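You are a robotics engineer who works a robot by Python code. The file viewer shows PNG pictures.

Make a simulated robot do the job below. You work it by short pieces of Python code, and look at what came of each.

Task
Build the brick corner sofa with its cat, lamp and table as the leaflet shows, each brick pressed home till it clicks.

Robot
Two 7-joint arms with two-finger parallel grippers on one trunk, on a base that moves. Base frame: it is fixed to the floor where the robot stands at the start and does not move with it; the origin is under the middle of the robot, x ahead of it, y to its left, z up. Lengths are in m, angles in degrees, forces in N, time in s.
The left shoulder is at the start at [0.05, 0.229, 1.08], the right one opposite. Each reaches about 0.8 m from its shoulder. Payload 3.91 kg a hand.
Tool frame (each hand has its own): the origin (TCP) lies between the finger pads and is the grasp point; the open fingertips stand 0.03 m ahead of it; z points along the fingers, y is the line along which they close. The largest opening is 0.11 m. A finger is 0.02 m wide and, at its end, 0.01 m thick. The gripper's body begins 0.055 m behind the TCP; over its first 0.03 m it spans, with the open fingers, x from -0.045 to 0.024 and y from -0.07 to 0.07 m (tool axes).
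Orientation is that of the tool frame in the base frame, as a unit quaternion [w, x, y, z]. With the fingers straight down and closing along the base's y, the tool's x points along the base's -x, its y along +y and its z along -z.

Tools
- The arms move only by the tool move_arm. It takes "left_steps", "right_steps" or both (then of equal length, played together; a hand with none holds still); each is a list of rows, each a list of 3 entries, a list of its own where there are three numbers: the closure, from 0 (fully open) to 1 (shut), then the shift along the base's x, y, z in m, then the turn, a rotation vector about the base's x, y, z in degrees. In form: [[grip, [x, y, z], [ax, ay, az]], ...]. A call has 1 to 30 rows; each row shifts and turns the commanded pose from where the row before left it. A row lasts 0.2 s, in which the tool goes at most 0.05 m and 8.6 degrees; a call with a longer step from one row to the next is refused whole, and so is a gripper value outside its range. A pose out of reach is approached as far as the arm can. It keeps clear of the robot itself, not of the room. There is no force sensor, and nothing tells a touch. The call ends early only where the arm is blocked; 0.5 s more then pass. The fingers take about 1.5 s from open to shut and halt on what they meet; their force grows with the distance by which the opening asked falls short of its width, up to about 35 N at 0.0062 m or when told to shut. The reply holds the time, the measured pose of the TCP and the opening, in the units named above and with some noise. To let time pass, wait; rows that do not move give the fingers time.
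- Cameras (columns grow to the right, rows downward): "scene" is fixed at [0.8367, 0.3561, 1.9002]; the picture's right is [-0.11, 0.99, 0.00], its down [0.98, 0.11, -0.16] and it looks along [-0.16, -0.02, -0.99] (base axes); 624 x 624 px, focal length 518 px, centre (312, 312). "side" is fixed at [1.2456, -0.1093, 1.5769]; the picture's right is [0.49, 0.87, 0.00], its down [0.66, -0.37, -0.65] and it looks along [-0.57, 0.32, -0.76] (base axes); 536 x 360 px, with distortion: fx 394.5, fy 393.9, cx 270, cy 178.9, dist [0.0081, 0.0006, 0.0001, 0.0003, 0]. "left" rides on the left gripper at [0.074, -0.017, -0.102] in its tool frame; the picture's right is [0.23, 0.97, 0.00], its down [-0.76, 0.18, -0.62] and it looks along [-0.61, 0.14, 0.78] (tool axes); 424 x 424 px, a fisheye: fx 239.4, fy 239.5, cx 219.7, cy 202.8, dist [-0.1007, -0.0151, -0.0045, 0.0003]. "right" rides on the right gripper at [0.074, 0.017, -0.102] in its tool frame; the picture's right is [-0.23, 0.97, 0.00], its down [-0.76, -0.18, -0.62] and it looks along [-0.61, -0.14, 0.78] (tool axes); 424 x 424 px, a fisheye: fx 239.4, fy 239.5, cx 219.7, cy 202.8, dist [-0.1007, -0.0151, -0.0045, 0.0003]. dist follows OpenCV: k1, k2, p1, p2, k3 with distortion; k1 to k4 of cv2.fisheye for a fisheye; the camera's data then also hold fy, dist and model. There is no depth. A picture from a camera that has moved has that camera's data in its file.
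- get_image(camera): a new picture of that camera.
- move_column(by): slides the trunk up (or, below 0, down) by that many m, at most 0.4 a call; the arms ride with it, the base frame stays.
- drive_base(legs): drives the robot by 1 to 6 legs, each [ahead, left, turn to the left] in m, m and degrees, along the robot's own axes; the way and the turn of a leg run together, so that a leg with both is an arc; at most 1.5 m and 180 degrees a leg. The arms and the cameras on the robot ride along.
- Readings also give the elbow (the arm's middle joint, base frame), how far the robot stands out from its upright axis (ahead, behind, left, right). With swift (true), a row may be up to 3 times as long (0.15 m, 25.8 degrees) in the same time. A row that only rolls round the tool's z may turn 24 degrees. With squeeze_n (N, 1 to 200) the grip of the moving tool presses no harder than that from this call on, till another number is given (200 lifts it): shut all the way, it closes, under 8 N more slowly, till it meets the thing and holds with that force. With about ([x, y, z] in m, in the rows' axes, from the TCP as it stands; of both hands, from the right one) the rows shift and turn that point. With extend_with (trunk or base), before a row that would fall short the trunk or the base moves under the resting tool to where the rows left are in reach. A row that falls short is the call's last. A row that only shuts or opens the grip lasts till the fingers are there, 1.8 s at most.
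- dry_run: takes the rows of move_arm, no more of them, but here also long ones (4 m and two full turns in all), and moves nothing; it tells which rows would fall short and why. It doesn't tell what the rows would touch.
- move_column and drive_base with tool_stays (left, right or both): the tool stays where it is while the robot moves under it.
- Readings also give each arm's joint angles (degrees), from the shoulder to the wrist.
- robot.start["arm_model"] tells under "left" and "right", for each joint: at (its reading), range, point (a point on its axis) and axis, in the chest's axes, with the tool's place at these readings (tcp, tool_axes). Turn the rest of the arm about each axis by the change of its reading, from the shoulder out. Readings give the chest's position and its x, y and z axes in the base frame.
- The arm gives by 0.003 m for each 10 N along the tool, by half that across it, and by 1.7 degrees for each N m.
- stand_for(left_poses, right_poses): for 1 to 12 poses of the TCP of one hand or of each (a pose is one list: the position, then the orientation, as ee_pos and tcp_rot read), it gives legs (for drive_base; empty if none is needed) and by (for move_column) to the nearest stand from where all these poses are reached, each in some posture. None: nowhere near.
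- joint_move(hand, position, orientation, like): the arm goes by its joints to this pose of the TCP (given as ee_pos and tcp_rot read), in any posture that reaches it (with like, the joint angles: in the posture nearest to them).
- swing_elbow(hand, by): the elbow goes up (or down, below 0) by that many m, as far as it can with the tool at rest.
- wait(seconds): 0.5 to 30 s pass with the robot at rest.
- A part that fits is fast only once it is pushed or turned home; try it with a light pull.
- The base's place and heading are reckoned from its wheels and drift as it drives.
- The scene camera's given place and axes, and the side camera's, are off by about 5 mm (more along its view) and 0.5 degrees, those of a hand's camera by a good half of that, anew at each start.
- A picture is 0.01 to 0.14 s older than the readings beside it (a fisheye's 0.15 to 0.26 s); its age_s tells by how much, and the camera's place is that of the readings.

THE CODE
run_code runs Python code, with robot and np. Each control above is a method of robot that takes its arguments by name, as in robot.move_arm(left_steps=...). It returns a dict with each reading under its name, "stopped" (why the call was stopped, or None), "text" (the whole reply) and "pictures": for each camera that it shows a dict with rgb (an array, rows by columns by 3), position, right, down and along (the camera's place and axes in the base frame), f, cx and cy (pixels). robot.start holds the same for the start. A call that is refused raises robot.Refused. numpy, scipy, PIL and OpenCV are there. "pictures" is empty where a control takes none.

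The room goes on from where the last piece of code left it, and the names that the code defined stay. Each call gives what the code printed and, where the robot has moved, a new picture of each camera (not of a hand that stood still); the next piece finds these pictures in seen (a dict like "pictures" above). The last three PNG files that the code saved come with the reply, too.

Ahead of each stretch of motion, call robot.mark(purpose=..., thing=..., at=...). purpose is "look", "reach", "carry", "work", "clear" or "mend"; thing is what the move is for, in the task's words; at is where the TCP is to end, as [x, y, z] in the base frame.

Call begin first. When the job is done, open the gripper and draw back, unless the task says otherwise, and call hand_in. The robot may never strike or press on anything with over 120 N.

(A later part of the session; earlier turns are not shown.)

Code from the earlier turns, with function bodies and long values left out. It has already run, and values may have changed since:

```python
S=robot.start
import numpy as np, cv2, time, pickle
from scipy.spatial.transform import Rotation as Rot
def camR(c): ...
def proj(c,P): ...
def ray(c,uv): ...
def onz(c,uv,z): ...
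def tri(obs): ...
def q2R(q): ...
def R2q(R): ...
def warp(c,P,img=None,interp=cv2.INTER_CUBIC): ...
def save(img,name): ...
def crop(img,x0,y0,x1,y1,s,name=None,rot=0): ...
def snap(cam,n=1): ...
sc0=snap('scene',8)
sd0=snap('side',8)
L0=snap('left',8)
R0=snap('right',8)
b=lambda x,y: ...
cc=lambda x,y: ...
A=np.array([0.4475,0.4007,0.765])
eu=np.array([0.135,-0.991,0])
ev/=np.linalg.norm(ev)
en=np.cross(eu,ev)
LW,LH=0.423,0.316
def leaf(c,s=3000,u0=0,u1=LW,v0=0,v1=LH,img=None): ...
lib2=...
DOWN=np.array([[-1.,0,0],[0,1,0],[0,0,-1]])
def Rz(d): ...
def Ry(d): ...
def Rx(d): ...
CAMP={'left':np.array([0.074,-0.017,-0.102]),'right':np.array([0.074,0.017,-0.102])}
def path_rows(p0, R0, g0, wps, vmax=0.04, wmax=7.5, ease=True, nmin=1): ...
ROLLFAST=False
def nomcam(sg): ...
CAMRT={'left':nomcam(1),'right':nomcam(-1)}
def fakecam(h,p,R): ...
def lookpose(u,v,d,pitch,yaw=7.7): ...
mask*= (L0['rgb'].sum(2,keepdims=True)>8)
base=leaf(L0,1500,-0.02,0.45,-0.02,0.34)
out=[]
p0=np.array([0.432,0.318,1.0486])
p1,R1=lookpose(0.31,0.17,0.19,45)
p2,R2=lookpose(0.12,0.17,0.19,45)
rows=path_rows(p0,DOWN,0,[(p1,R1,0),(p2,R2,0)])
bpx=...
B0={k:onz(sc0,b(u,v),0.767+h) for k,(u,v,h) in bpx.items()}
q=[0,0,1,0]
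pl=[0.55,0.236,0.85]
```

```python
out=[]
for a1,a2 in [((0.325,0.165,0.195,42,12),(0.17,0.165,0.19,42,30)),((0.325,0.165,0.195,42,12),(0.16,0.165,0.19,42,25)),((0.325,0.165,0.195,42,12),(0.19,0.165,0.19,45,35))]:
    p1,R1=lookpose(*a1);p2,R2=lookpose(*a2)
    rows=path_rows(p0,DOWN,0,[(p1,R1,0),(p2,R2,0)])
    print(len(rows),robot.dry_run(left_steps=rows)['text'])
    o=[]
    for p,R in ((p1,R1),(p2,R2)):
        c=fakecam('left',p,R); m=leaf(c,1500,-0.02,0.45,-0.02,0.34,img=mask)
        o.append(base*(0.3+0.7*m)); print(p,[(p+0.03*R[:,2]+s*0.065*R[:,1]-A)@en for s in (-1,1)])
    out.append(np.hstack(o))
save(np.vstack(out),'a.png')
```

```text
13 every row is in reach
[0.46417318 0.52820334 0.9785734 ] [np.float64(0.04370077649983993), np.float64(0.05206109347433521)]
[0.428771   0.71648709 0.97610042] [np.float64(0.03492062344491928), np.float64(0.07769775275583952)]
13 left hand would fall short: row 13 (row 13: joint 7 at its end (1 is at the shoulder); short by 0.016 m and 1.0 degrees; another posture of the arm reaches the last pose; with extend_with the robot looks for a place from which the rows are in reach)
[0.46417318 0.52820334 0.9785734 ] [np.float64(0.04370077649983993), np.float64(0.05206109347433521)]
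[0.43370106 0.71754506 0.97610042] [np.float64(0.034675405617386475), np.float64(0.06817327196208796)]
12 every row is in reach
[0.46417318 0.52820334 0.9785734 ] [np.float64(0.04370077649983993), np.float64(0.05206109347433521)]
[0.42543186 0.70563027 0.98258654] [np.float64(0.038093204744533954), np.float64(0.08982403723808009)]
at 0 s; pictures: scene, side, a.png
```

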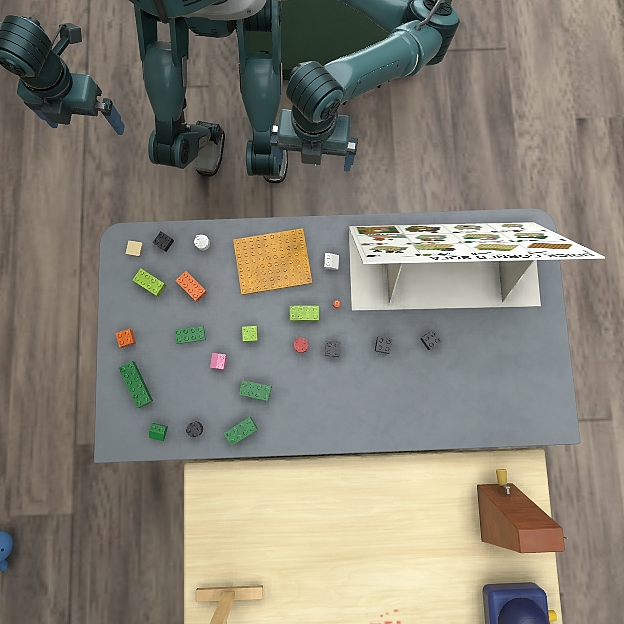

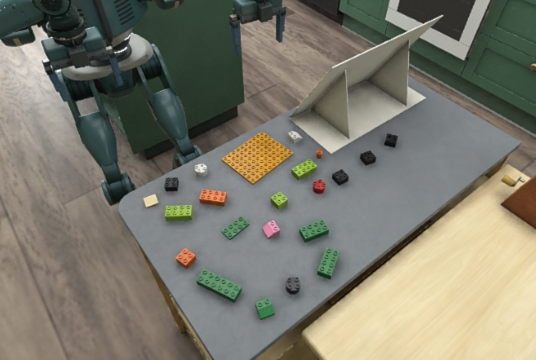

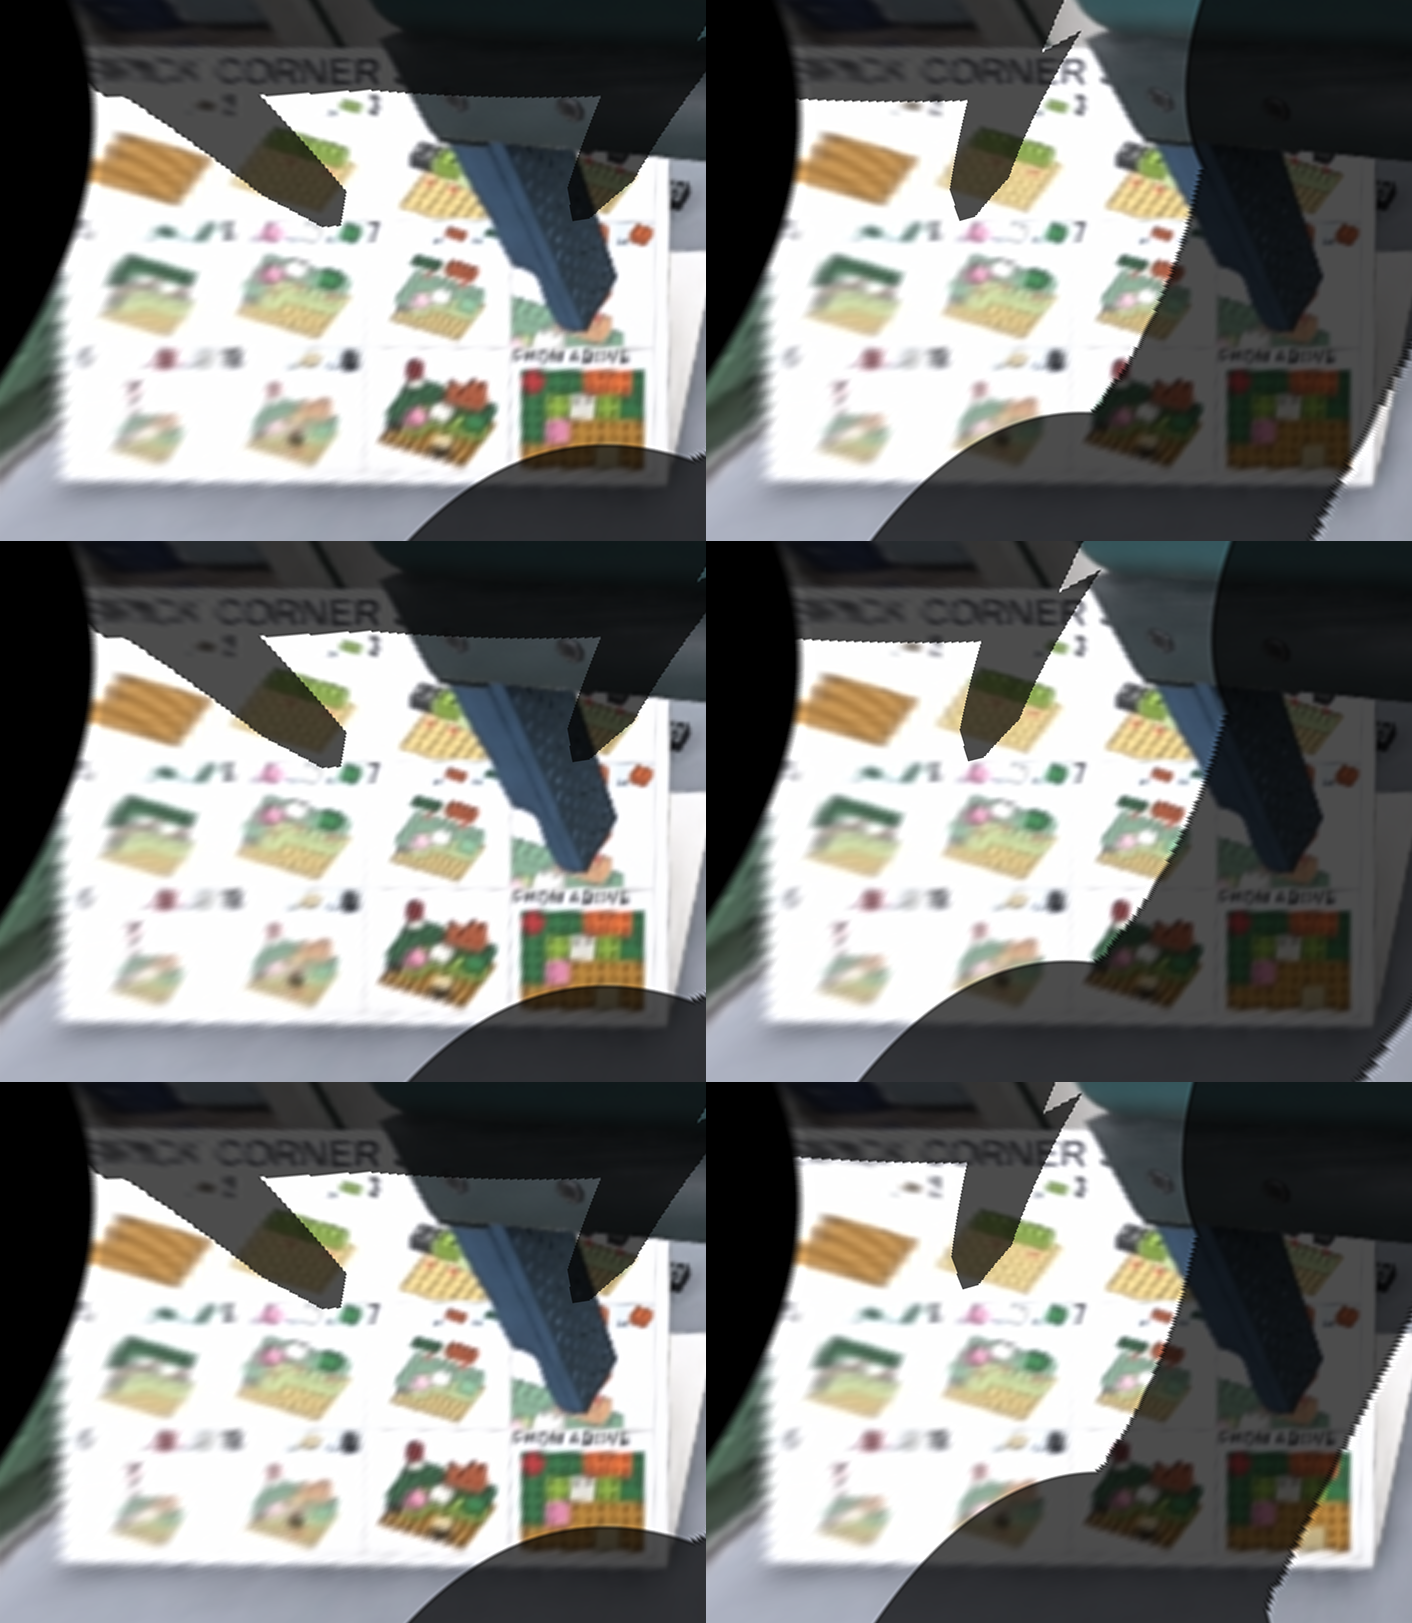

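```python
CMD={'left':[np.array([0.432,0.318,1.0486]),DOWN.copy(),0.0],'right':[np.array([0.4058,-0.0955,1.0455]),DOWN.copy(),0.0]}
LAST={}
LOG=[]
def apply_rows(h,rows):
    p,R,g=CMD[h]
    for g,d,w in rows:
        p=p+np.array(d); R=Rot.from_rotvec(w,degrees=True).as_matrix()@R
    CMD[h]=[p,R,g]
def report(r,h):
    p=np.array(r[h+'_ee_pos']); R=q2R(r[h+'_tcp_rot'])
    print('t',r['clock'],h,'pos',np.round(p,4),'err mm',np.round((p-CMD[h][0])*1000,1),'rot err',np.round(Rot.from_matrix(R@CMD[h][1].T).as_rotvec(degrees=True),2),'open',r[h+'_opening'],'J',r[h+'_joint angles'],'stopped',r['stopped'])
def run_rows(h,rows,check=True,**kw):
    global LAST
    if check:
        t=robot.dry_run(**{h+'_steps':rows})['text']
        if 'every row is in reach' not in t: raise RuntimeError(t)
    r=robot.move_arm(**{h+'_steps':rows},**kw); apply_rows(h,rows); LAST=r
    LOG.append((h,[np.copy(x) for x in CMD[h]],{k:v for k,v in r.items() if k!='pictures'}))
    report(r,h); return r
def go(h,wps,vmax=0.04,wmax=7.5,ease=True,nmin=1,check=True,**kw):
    rows=path_rows(*CMD[h],wps,vmax,wmax,ease,nmin)
    return run_rows(h,rows,check,**kw)
p1,R1=lookpose(0.355,0.168,0.2,42,15)
robot.mark(purpose='look',thing='leaflet',at=[float(x) for x in p1])
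r=go('left',[(p1,R1,0)])
print(r['text']); print(r['pictures'].keys())
L1=snap('left',6)
print(L1['position'], CMD['left'][0]+CMD['left'][1]@CAMP['left'])
save(leaf(L1,5000,0.18,0.44,0.0,0.3),'a.png')
```

```text
t 2.1 left pos [0.4624 0.5056 0.9828] err mm [-0.6  1.4 -0.9] rot err [-0.06 -0.22 -0.02] open 0.1101 J [81.5, 94.1, -74.3, 110.6, -110.5, 61.1, -143.4] stopped None
clock: 2.1
left_ee_pos: [0.4624, 0.5056, 0.9828]
left_tcp_rot: [0.357, -0.122, 0.925, 0.046]
left_opening: 0.1101
left_joint angles: [81.5, 94.1, -74.3, 110.6, -110.5, 61.1, -143.4]
left_elbow: [0.047, 0.5412, 1.0872]
right_ee_pos: [0.4051, -0.0955, 1.0454]
right_tcp_rot: [-0.001, 0.0, 1.0, 0.0]
right_opening: 0.1102
right_joint angles: [100.7, 30.2, -74.6, 103.5, -75.6, 107.6, -103.1]
right_elbow: [0.3222, -0.3694, 1.1393]
left joints allow a turn about the tool's z of: [20.0, -310.0]
trunk travel left (down, up): [-0.3, 0.203]
robot x, y, heading: [-0.0004, -0.003, -0.0]
stands out: [0.505, 0.295, 0.595, 0.432]
chest position: [-0.0016, 0.0001, 1.0816]
chest axes: [[1.0, 0.0, 0.0], [0.0, 1.0, 0.0], [0.0, 0.0, 1.0]]
dict_keys([])
[0.3473 0.457  1.0105] [0.34837007 0.45583452 1.00993898]
at 2 s; pictures: scene, left, side, a.png
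```

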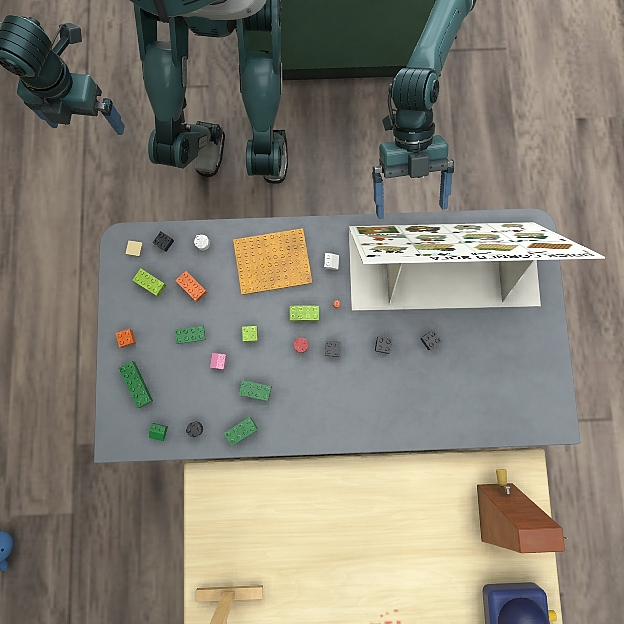

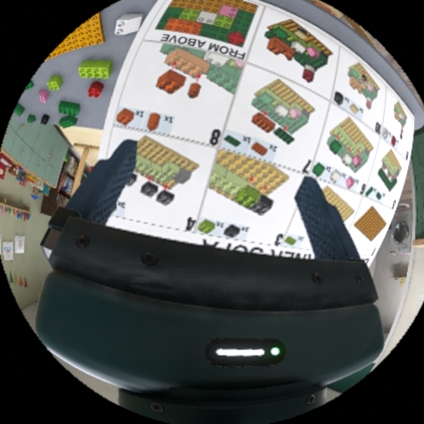

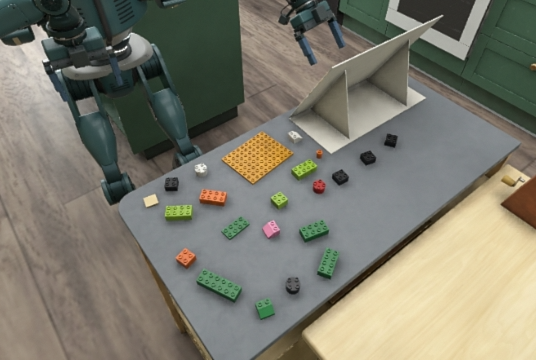

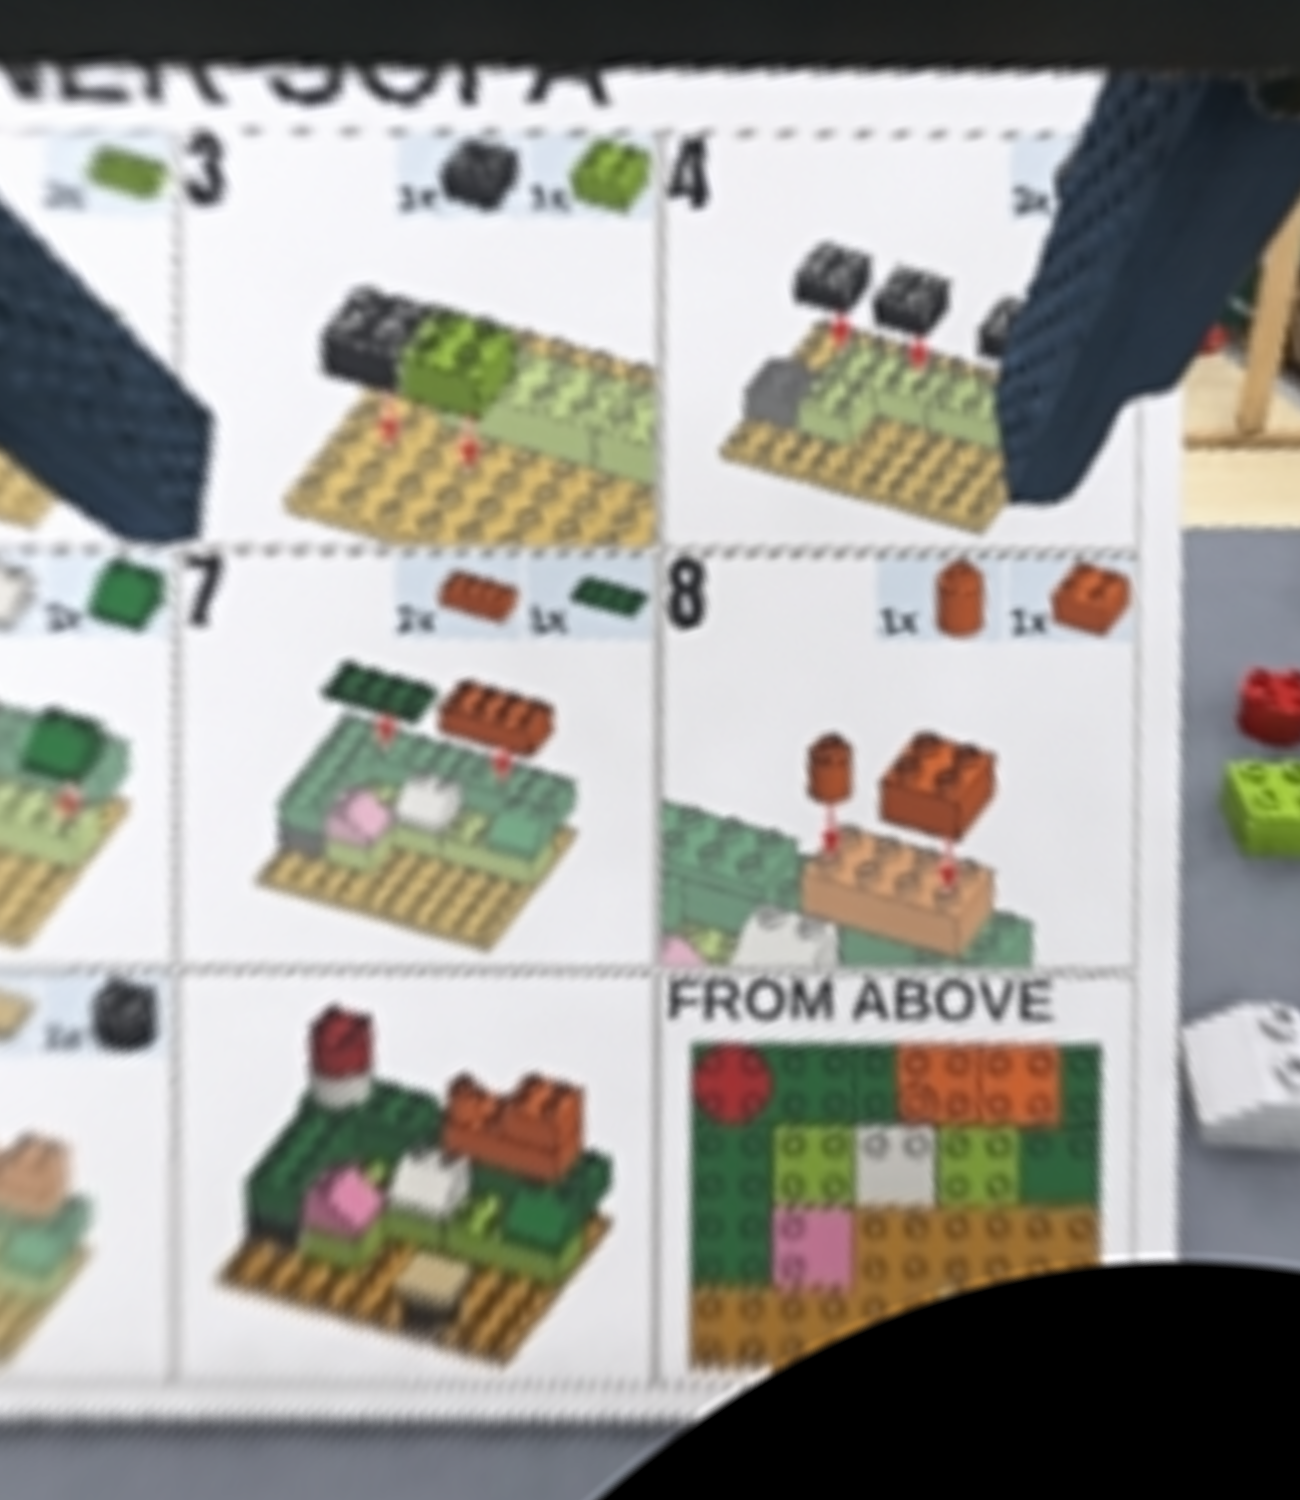

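```python
L1=snap('left',16)
def sharp(im,s=4,a=1.0):
    return im+a*(im-cv2.GaussianBlur(im,(0,0),s))
def gam(im,g=0.75): return 255*(np.clip(im,0,255)/255)**g
save(gam(sharp(leaf(L1,5000,0.0,0.23,0.0,0.3),5)),'a.png')
save(gam(sharp(leaf(L1,7500,0.21,0.415,0.10,0.28),6)),'b.png')
save(gam(sharp(leaf(L1,7500,0.21,0.415,0.015,0.11),6),0.65),'c.png')
```

```text
at 2 s; pictures: a.png, b.png, c.png
```

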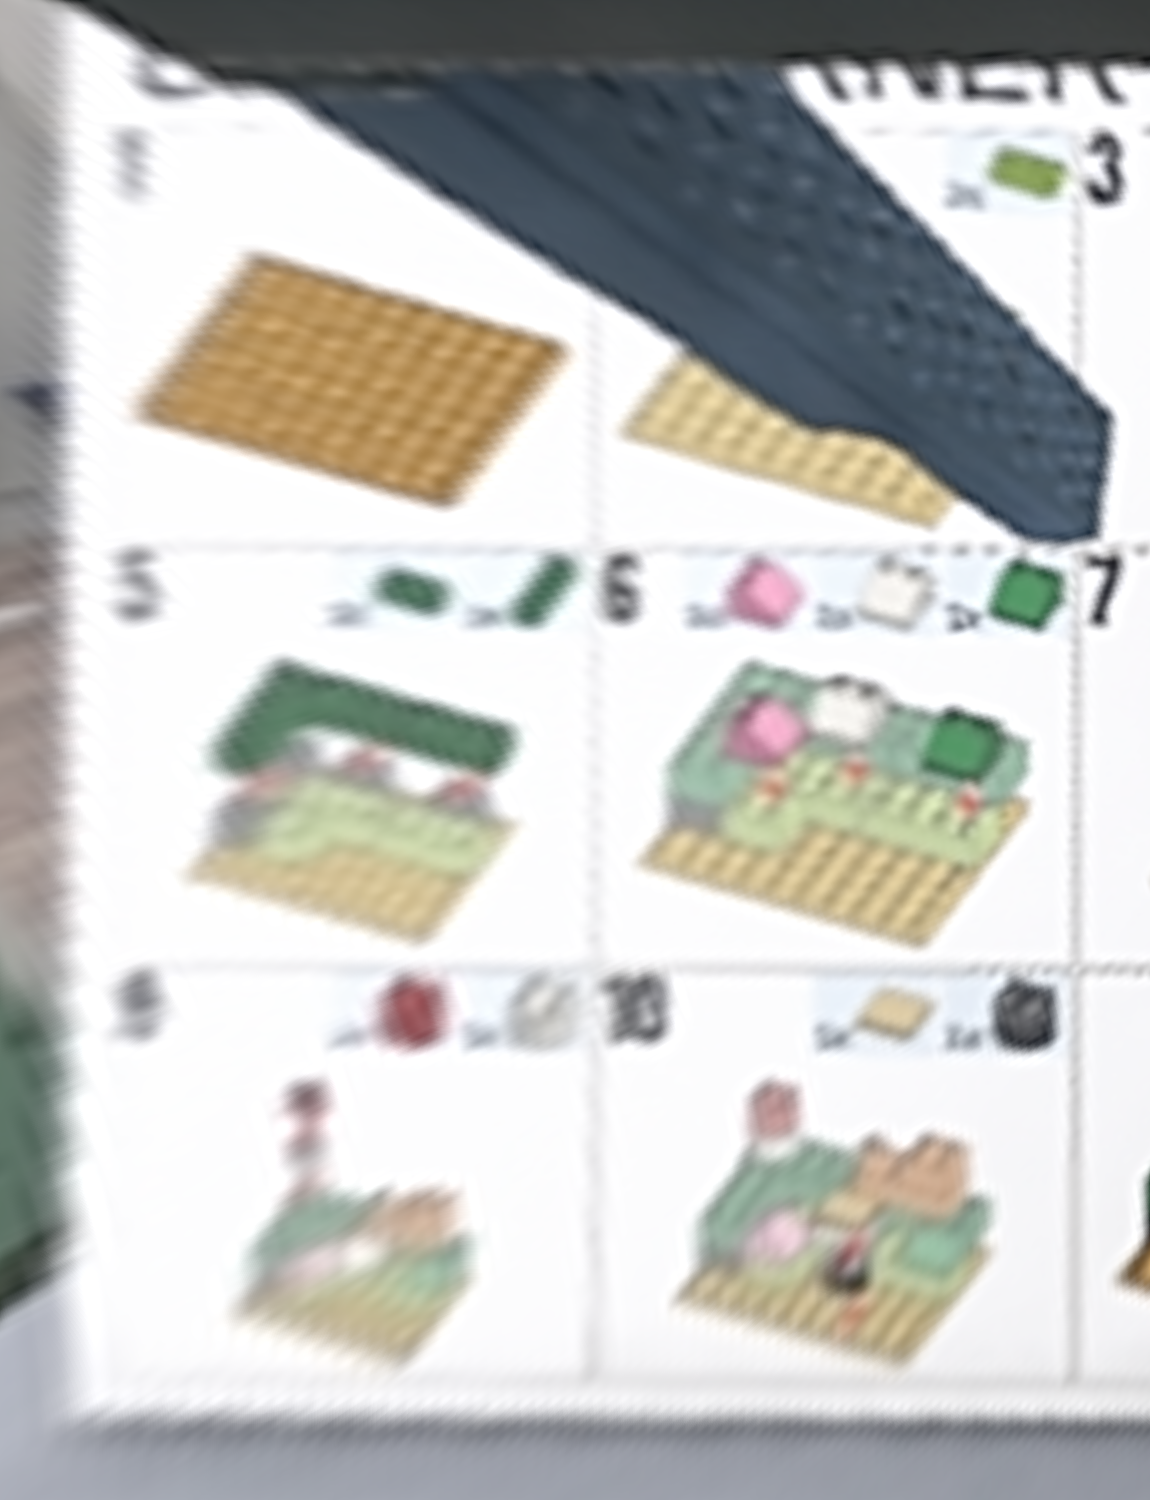

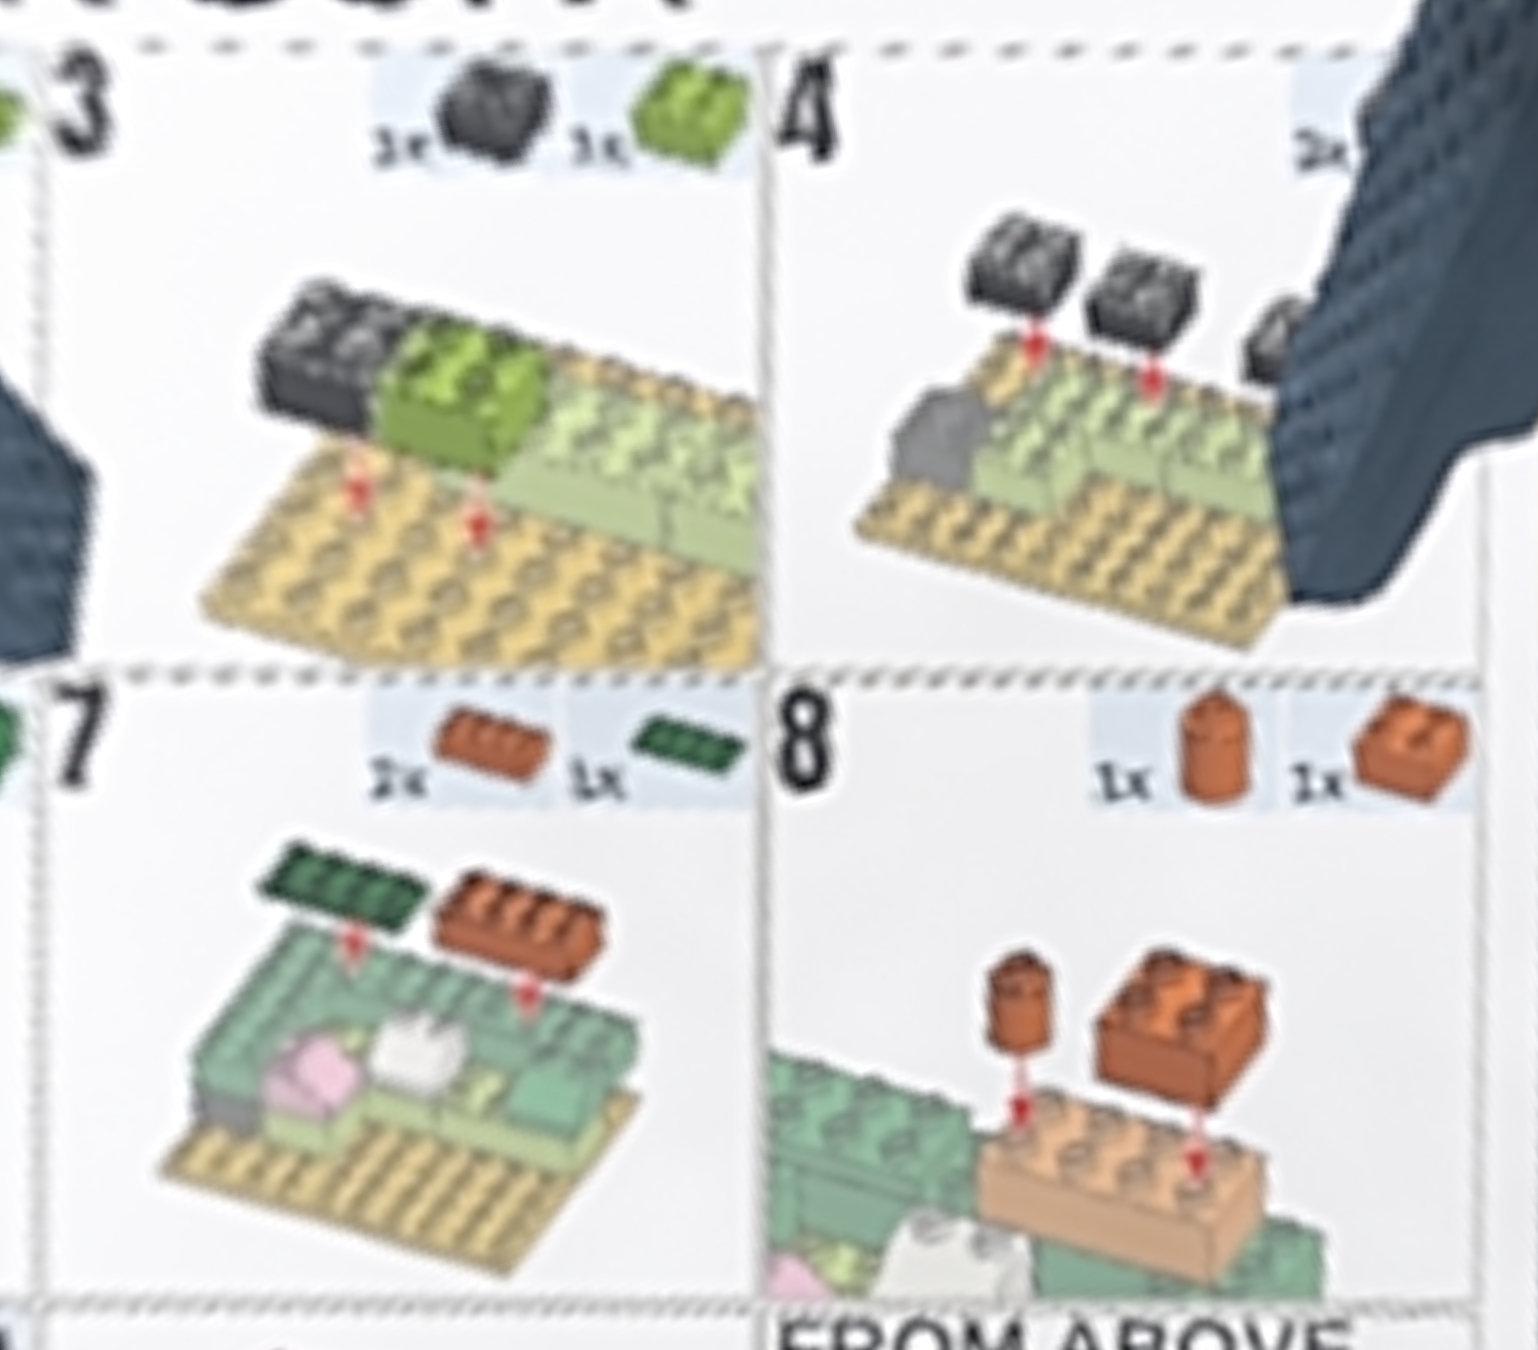

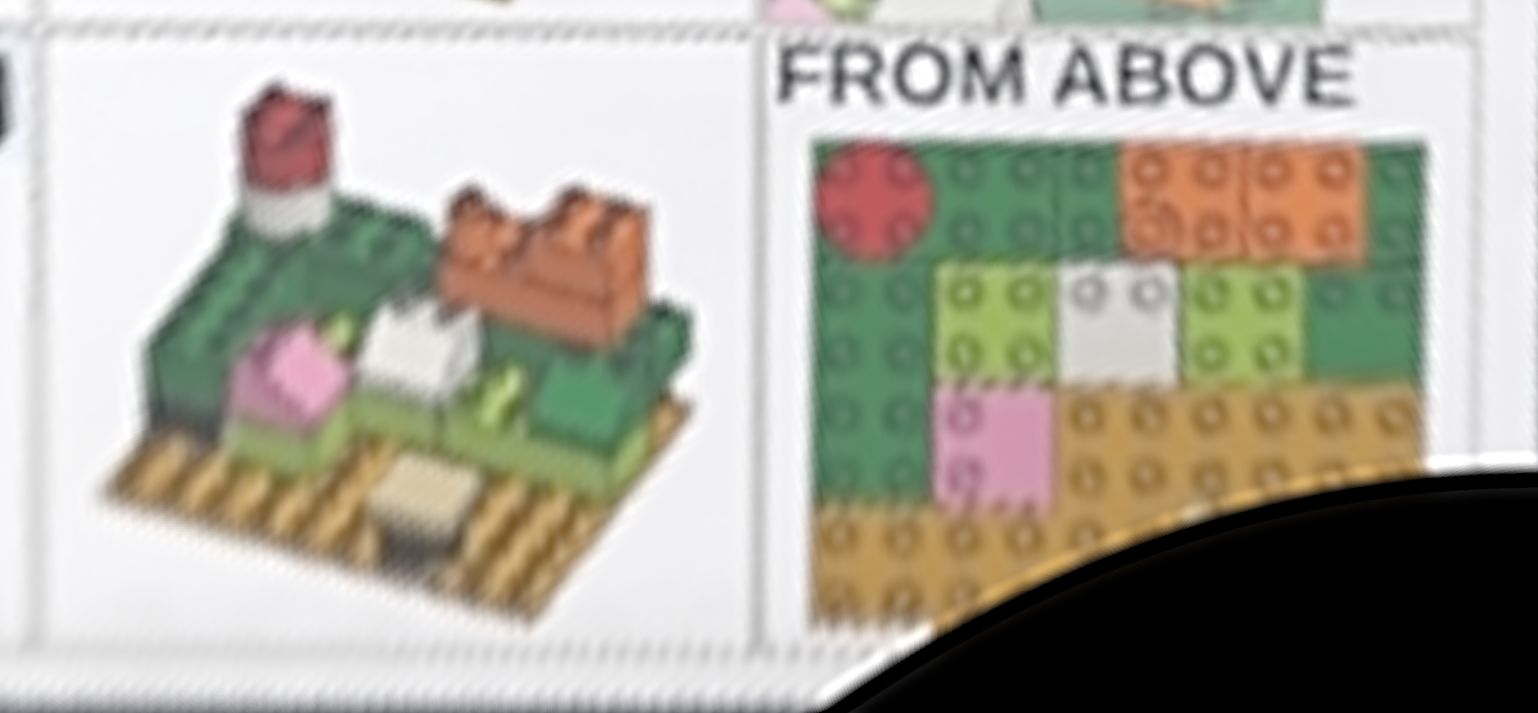

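```python
crop(gam(R0['rgb']),190,40,424,200,6,'a.png')
crop(gam(sd0['rgb']),0,0,300,360,4,'b.png')
sc1=snap('scene',4)
crop(gam(sc1['rgb']),0,0,500,260,3,'c.png')
```

```text
at 2 s; pictures: a.png, b.png, c.png
```

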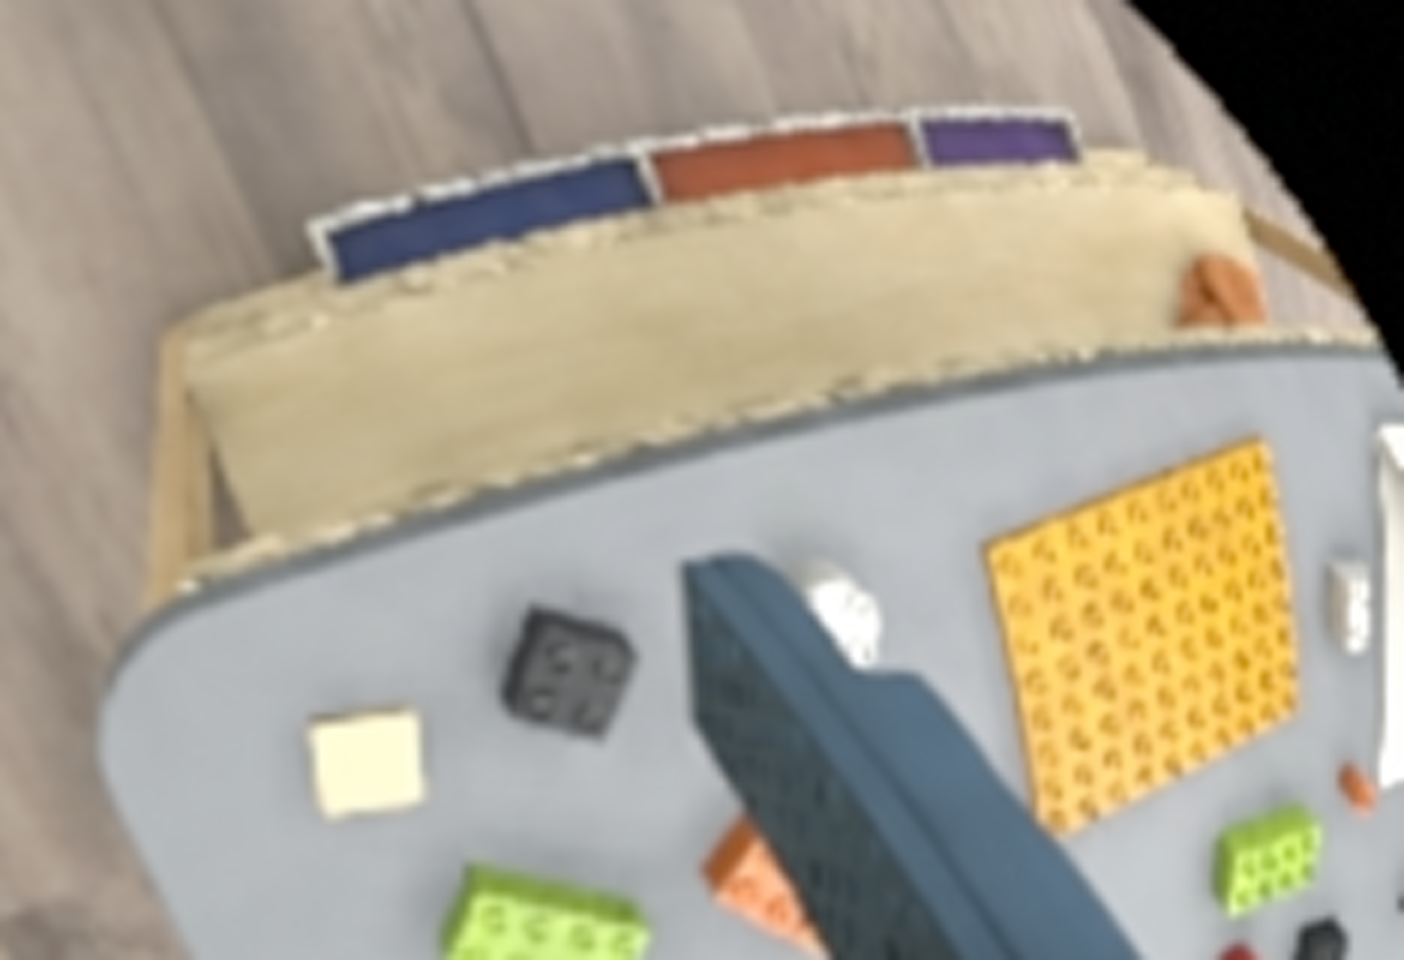

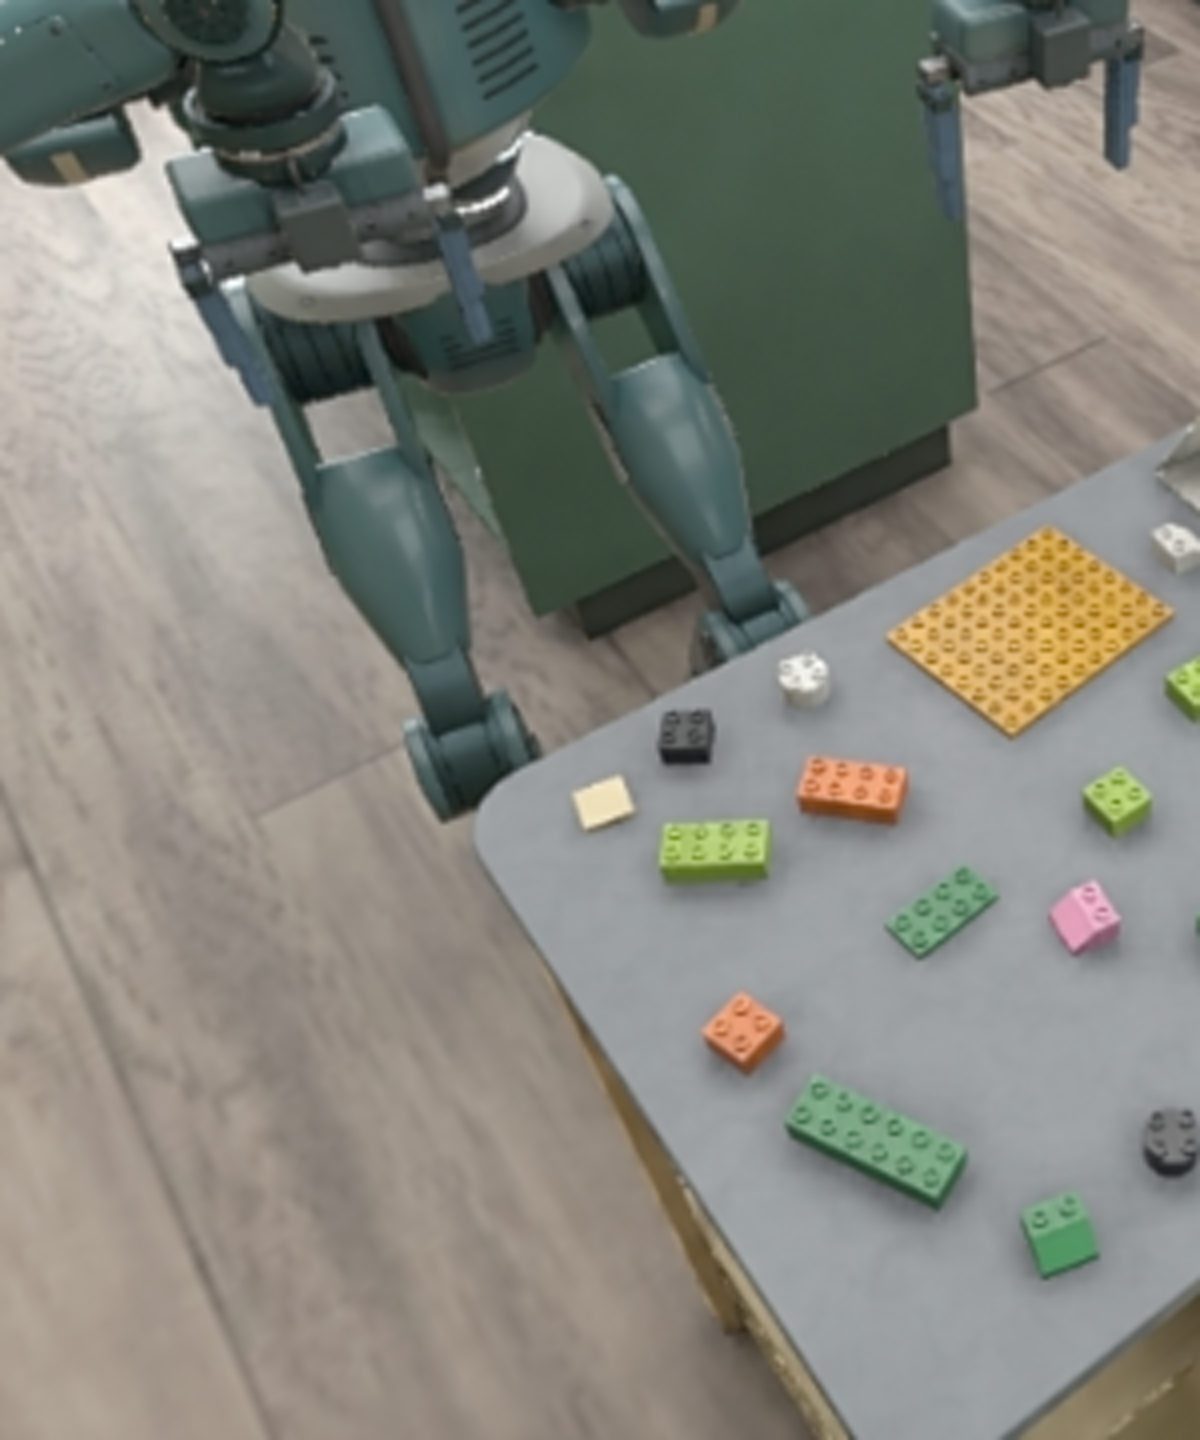

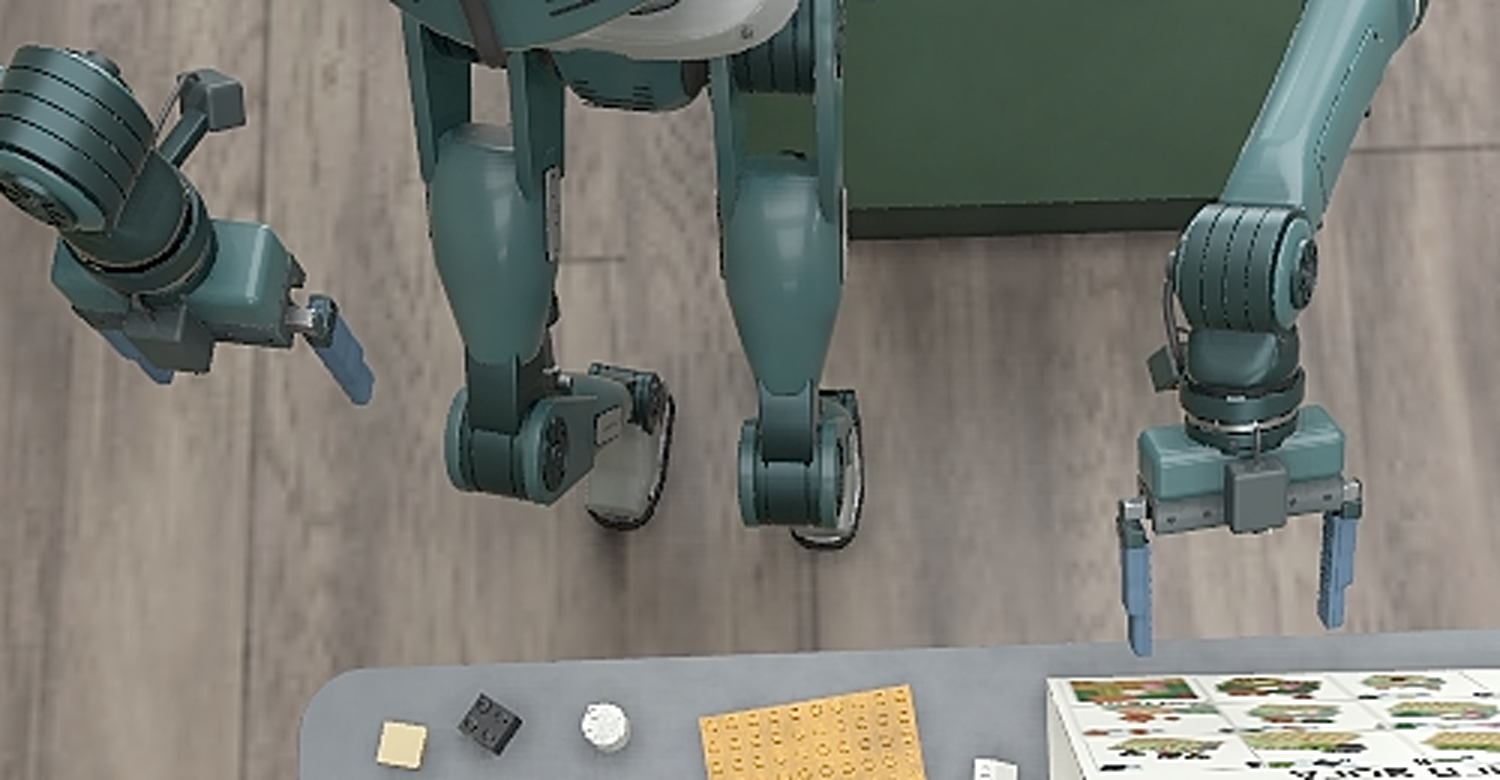

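```python
ra=lambda x,y:(190+x/6-.4,40+y/6-.4); l3=lambda x,y:(x/3-.33,y/3-.33); s4=lambda x,y:(x/4-.4,y/4-.4)
def dist_front(P): return (P[0]-0.498)*0.989+(P[1]+0.146)*0.146
for nm,u,v in [('bin r',(308,222),(438,203)),('bin m',(642,148),(614,204)),('bin m2',(913,112),(793,224)),('bin l',(1073,113),(918,244)),('bin r low',(337,284),(441,232)),('bin l low',(1080,160),(915,271)),('plate',(984,547),(356,369)),('plate2',(1265,436),(612,338)),('leg l',(1245,208),(1018,318))]:
    P,e=tri([(R0,ra(*u)),(L0,l3(*v))]); print(nm,np.round(P,3),e,round(dist_front(P),3))
for nm,u,v in [('knee r',(500,460),(470,755)),('knee l',(788,480),(755,630)),('thigh top r',(475,127),(365,455)),('thigh top l',(780,160),(645,365)),('thigh low r',(492,362),(440,658)),('pelvis screw',(747,33),(578,205)),('pelvis low',(635,108),(480,385))]:
    P,e=tri([(sc1,l3(*u)),(sd0,s4(*v))]); print(nm,np.round(P,3),e)
print('toes',onz(sc1,l3(620,530),0.02),onz(sc1,l3(825,548),0.02),'heel',onz(sc1,l3(850,392),0.05))
print('island',onz(sc1,l3(850,238),0.0),onz(sc1,l3(1180,230),0.0),onz(sd0,s4(590,638),0),onz(sd0,s4(950,463),0))
for uv in [(160,165),(262,174)]: print([np.round(onz(sc1,uv,z),3) for z in (0.35,0.42,0.5)])
crop(gam(L0['rgb']),60,0,260,120,6,'a.png')
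```

```text
bin r [ 0.491 -0.019  0.072] [array([0.1, 0.7]), array([ 0.2, -0.7])] 0.012
bin m [0.458 0.254 0.075] [array([0.2, 0.9]), array([ 0.3, -0.9])] 0.019
bin m2 [0.418 0.519 0.083] [array([0.3, 1.4]), array([ 0.5, -1.5])] 0.018
bin l [0.382 0.713 0.097] [array([0.1, 0.5]), array([ 0.2, -0.5])] 0.011
bin r low [ 0.546 -0.007  0.062] [array([0. , 0.3]), array([ 0.1, -0.2])] 0.068
bin l low [0.435 0.738 0.058] [array([0., 0.]), array([ 0. , -0.1])] 0.067
plate [0.515 0.148 0.765] [array([0.1, 0.9]), array([ 0.2, -0.9])] 0.06
plate2 [0.471 0.3   0.769] [array([0.2, 1.3]), array([ 0.5, -1.7])] 0.038
leg l [0.421 0.848 0.234] [array([0.1, 0.4]), array([ 0.2, -0.5])] 0.069
knee r [ 0.174 -0.153  0.454] [array([0.9, 0.9]), array([-1. , -0.3])]
knee l [0.165 0.133 0.464] [array([0.2, 0.3]), array([-0.2, -0.1])]
thigh top r [-0.029 -0.141  0.662] [array([4.3, 4.5]), array([-4.1, -1.8])]
thigh top l [-0.036  0.124  0.655] [array([2.7, 3.2]), array([-2.6, -1.2])]
thigh low r [ 0.113 -0.147  0.527] [array([2.2, 2.1]), array([-2.2, -0.8])]
pelvis screw [-0.026  0.11   0.829] [array([-0.1, -0.2]), array([0.1, 0.1])]
pelvis low [-0.079 -0.016  0.652] [array([1.1, 1.2]), array([-1. , -0.5])]
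toes [ 0.0487408 -0.1420993  0.02     ] [0.04325522 0.12182145 0.02      ] heel [-0.15718936  0.13103318  0.05      ]
island [-0.40406669  0.09789246  0.        ] [-0.46564962  0.5355231   0.        ] [-3.80538655e-01  3.21841224e-02  2.22044605e-16] [-0.46745082  0.62452776  0.        ]
[array([ 0.166, -0.207,  0.35 ]), array([ 0.196, -0.181,  0.42 ]), array([ 0.231, -0.152,  0.5  ])]
[array([0.159, 0.12 , 0.35 ]), array([0.19, 0.13, 0.42]), array([0.225, 0.142, 0.5  ])]
at 2 s; pictures: a.png
```

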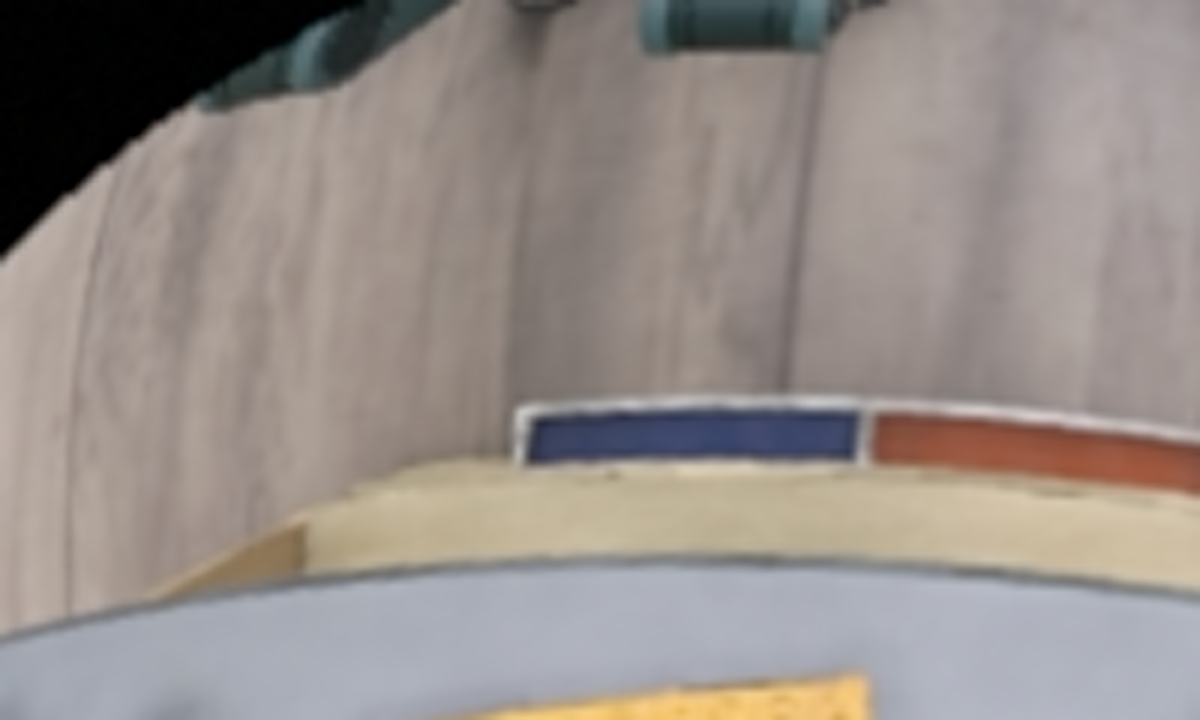

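```python
print(robot.dry_run(right_steps=[[0,[0.0,0.1,-0.2],[0,0,-60]]]))
print(robot.stand_for(right_poses=[[0.5,0,0.8,0,0,1,0]]))
print([m for m in dir(robot) if not m.startswith('_')])
AM=S['arm_model']
def rotm(a,t):
    K=np.array([[0,-a[2],a[1]],[a[2],0,-a[0]],[-a[1],a[0],0]]); return np.eye(3)+np.sin(t)*K+(1-np.cos(t))*K@K
for h in AM:
    m=AM[h]; m['P']=np.array(m['point']); m['Ax']=np.array(m['axis']); m['Ax']/=np.linalg.norm(m['Ax'],axis=1,keepdims=True); m['lim']=np.array(m['range'])
def fk(h,q):
    m=AM[h]; R=np.eye(3); t=np.zeros(3); pts=[]; ax=[]
    for i in range(7):
        pts.append(R@m['P'][i]+t); ax.append(R@m['Ax'][i])
        Ri=rotm(m['Ax'][i],np.radians(q[i]-m['at'][i])); t=t+R@(m['P'][i]-Ri@m['P'][i]); R=R@Ri
    return R@np.array(m['tcp'])+t, R@np.array(m['tool_axes']).T, np.array(pts), np.array(ax)
for h in ('left','right'):
    p,R,pts,ax=fk(h,LAST[h+'_joint angles']); print(p+LAST['chest position'],LAST[h+'_ee_pos'],pts[3]+LAST['chest position'],LAST[h+'_elbow'])
    print(np.linalg.norm(pts[3]-pts[1]),np.linalg.norm(pts[5]-pts[3]))
    q=np.array(LAST[h+'_joint angles']); 
    for e in (2,10,20,30,144):
        q[3]=e; pts=fk(h,q)[2]; print(e,np.linalg.norm(pts[5]-pts[1]))
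    print(np.round(fk(h,np.zeros(7))[2],3),np.round(fk(h,np.zeros(7))[3],2))
# shelf height
for nm,u,v in [('shelf corner',ra(190,345),(60+303/6-.4,525/6-.4)),('shelf l',ra(1240,203),l3(1016,316))]:
    P,e=tri([(R0,u),(L0,v)]); print(nm,np.round(P,3),e,round(dist_front(P),3))
```

```text
{'stopped': None, 'text': 'every row is in reach', 'every row is in reach': '', 'pictures': {}}
{'stopped': None, 'text': 'legs: [[0.075, 0.0, 0.0]]\nby: 0.0', 'legs': [[0.075, 0.0, 0.0]], 'by': 0.0, 'pictures': {}}
['Refused', 'start']
[0.46049263 0.50539025 0.98166947] [0.4624, 0.5056, 0.9828] [0.04623443 0.53964901 1.0873851 ] [0.047, 0.5412, 1.0872]
0.3106104389969309 0.3006640138817558
2 0.6105667001717175
10 0.6111308278865701
20 0.6076512348570939
30 0.5995483054378099
144 0.22677760573593816
[[ 0.05   0.165  0.   ]
 [ 0.05   0.229  0.   ]
 [ 0.05   0.229 -0.093]
 [ 0.07   0.229 -0.31 ]
 [ 0.05   0.229 -0.406]
 [ 0.05   0.229 -0.61 ]
 [ 0.05   0.229 -0.665]] [[ 0. -1.  0.]
 [ 1.  0. -0.]
 [ 0.  0.  1.]
 [ 0. -1.  0.]
 [ 0.  0.  1.]
 [ 0. -1.  0.]
 [ 0.  0.  1.]]
[ 0.40409917 -0.09555627  1.04429641] [0.4051, -0.0955, 1.0454] [ 0.32019139 -0.36812363  1.13837279] [0.3222, -0.3694, 1.1393]
0.3106073546428365 0.30063591790967764
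2 0.6105354007798853
10 0.6110997254977243
20 0.607620597277545
30 0.5995183722262528
144 0.22677001693368162
[[ 0.05  -0.165  0.   ]
 [ 0.05  -0.229  0.   ]
 [ 0.05  -0.229 -0.093]
 [ 0.07  -0.229 -0.31 ]
 [ 0.05  -0.229 -0.406]
 [ 0.05  -0.229 -0.61 ]
 [ 0.05  -0.229 -0.665]] [[ 0. -1.  0.]
 [-1.  0. -0.]
 [ 0.  0. -1.]
 [ 0. -1. -0.]
 [ 0.  0. -1.]
 [-0. -1. -0.]
 [ 0.  0. -1.]]
shelf corner [ 0.552 -0.12   0.236] [array([1.1, 4. ]), array([ 0.8, -3.7])] 0.057
shelf l [0.419 0.848 0.226] [array([0.1, 0.6]), array([ 0.3, -0.7])] 0.067
at 2 s; pictures: scene, side
```

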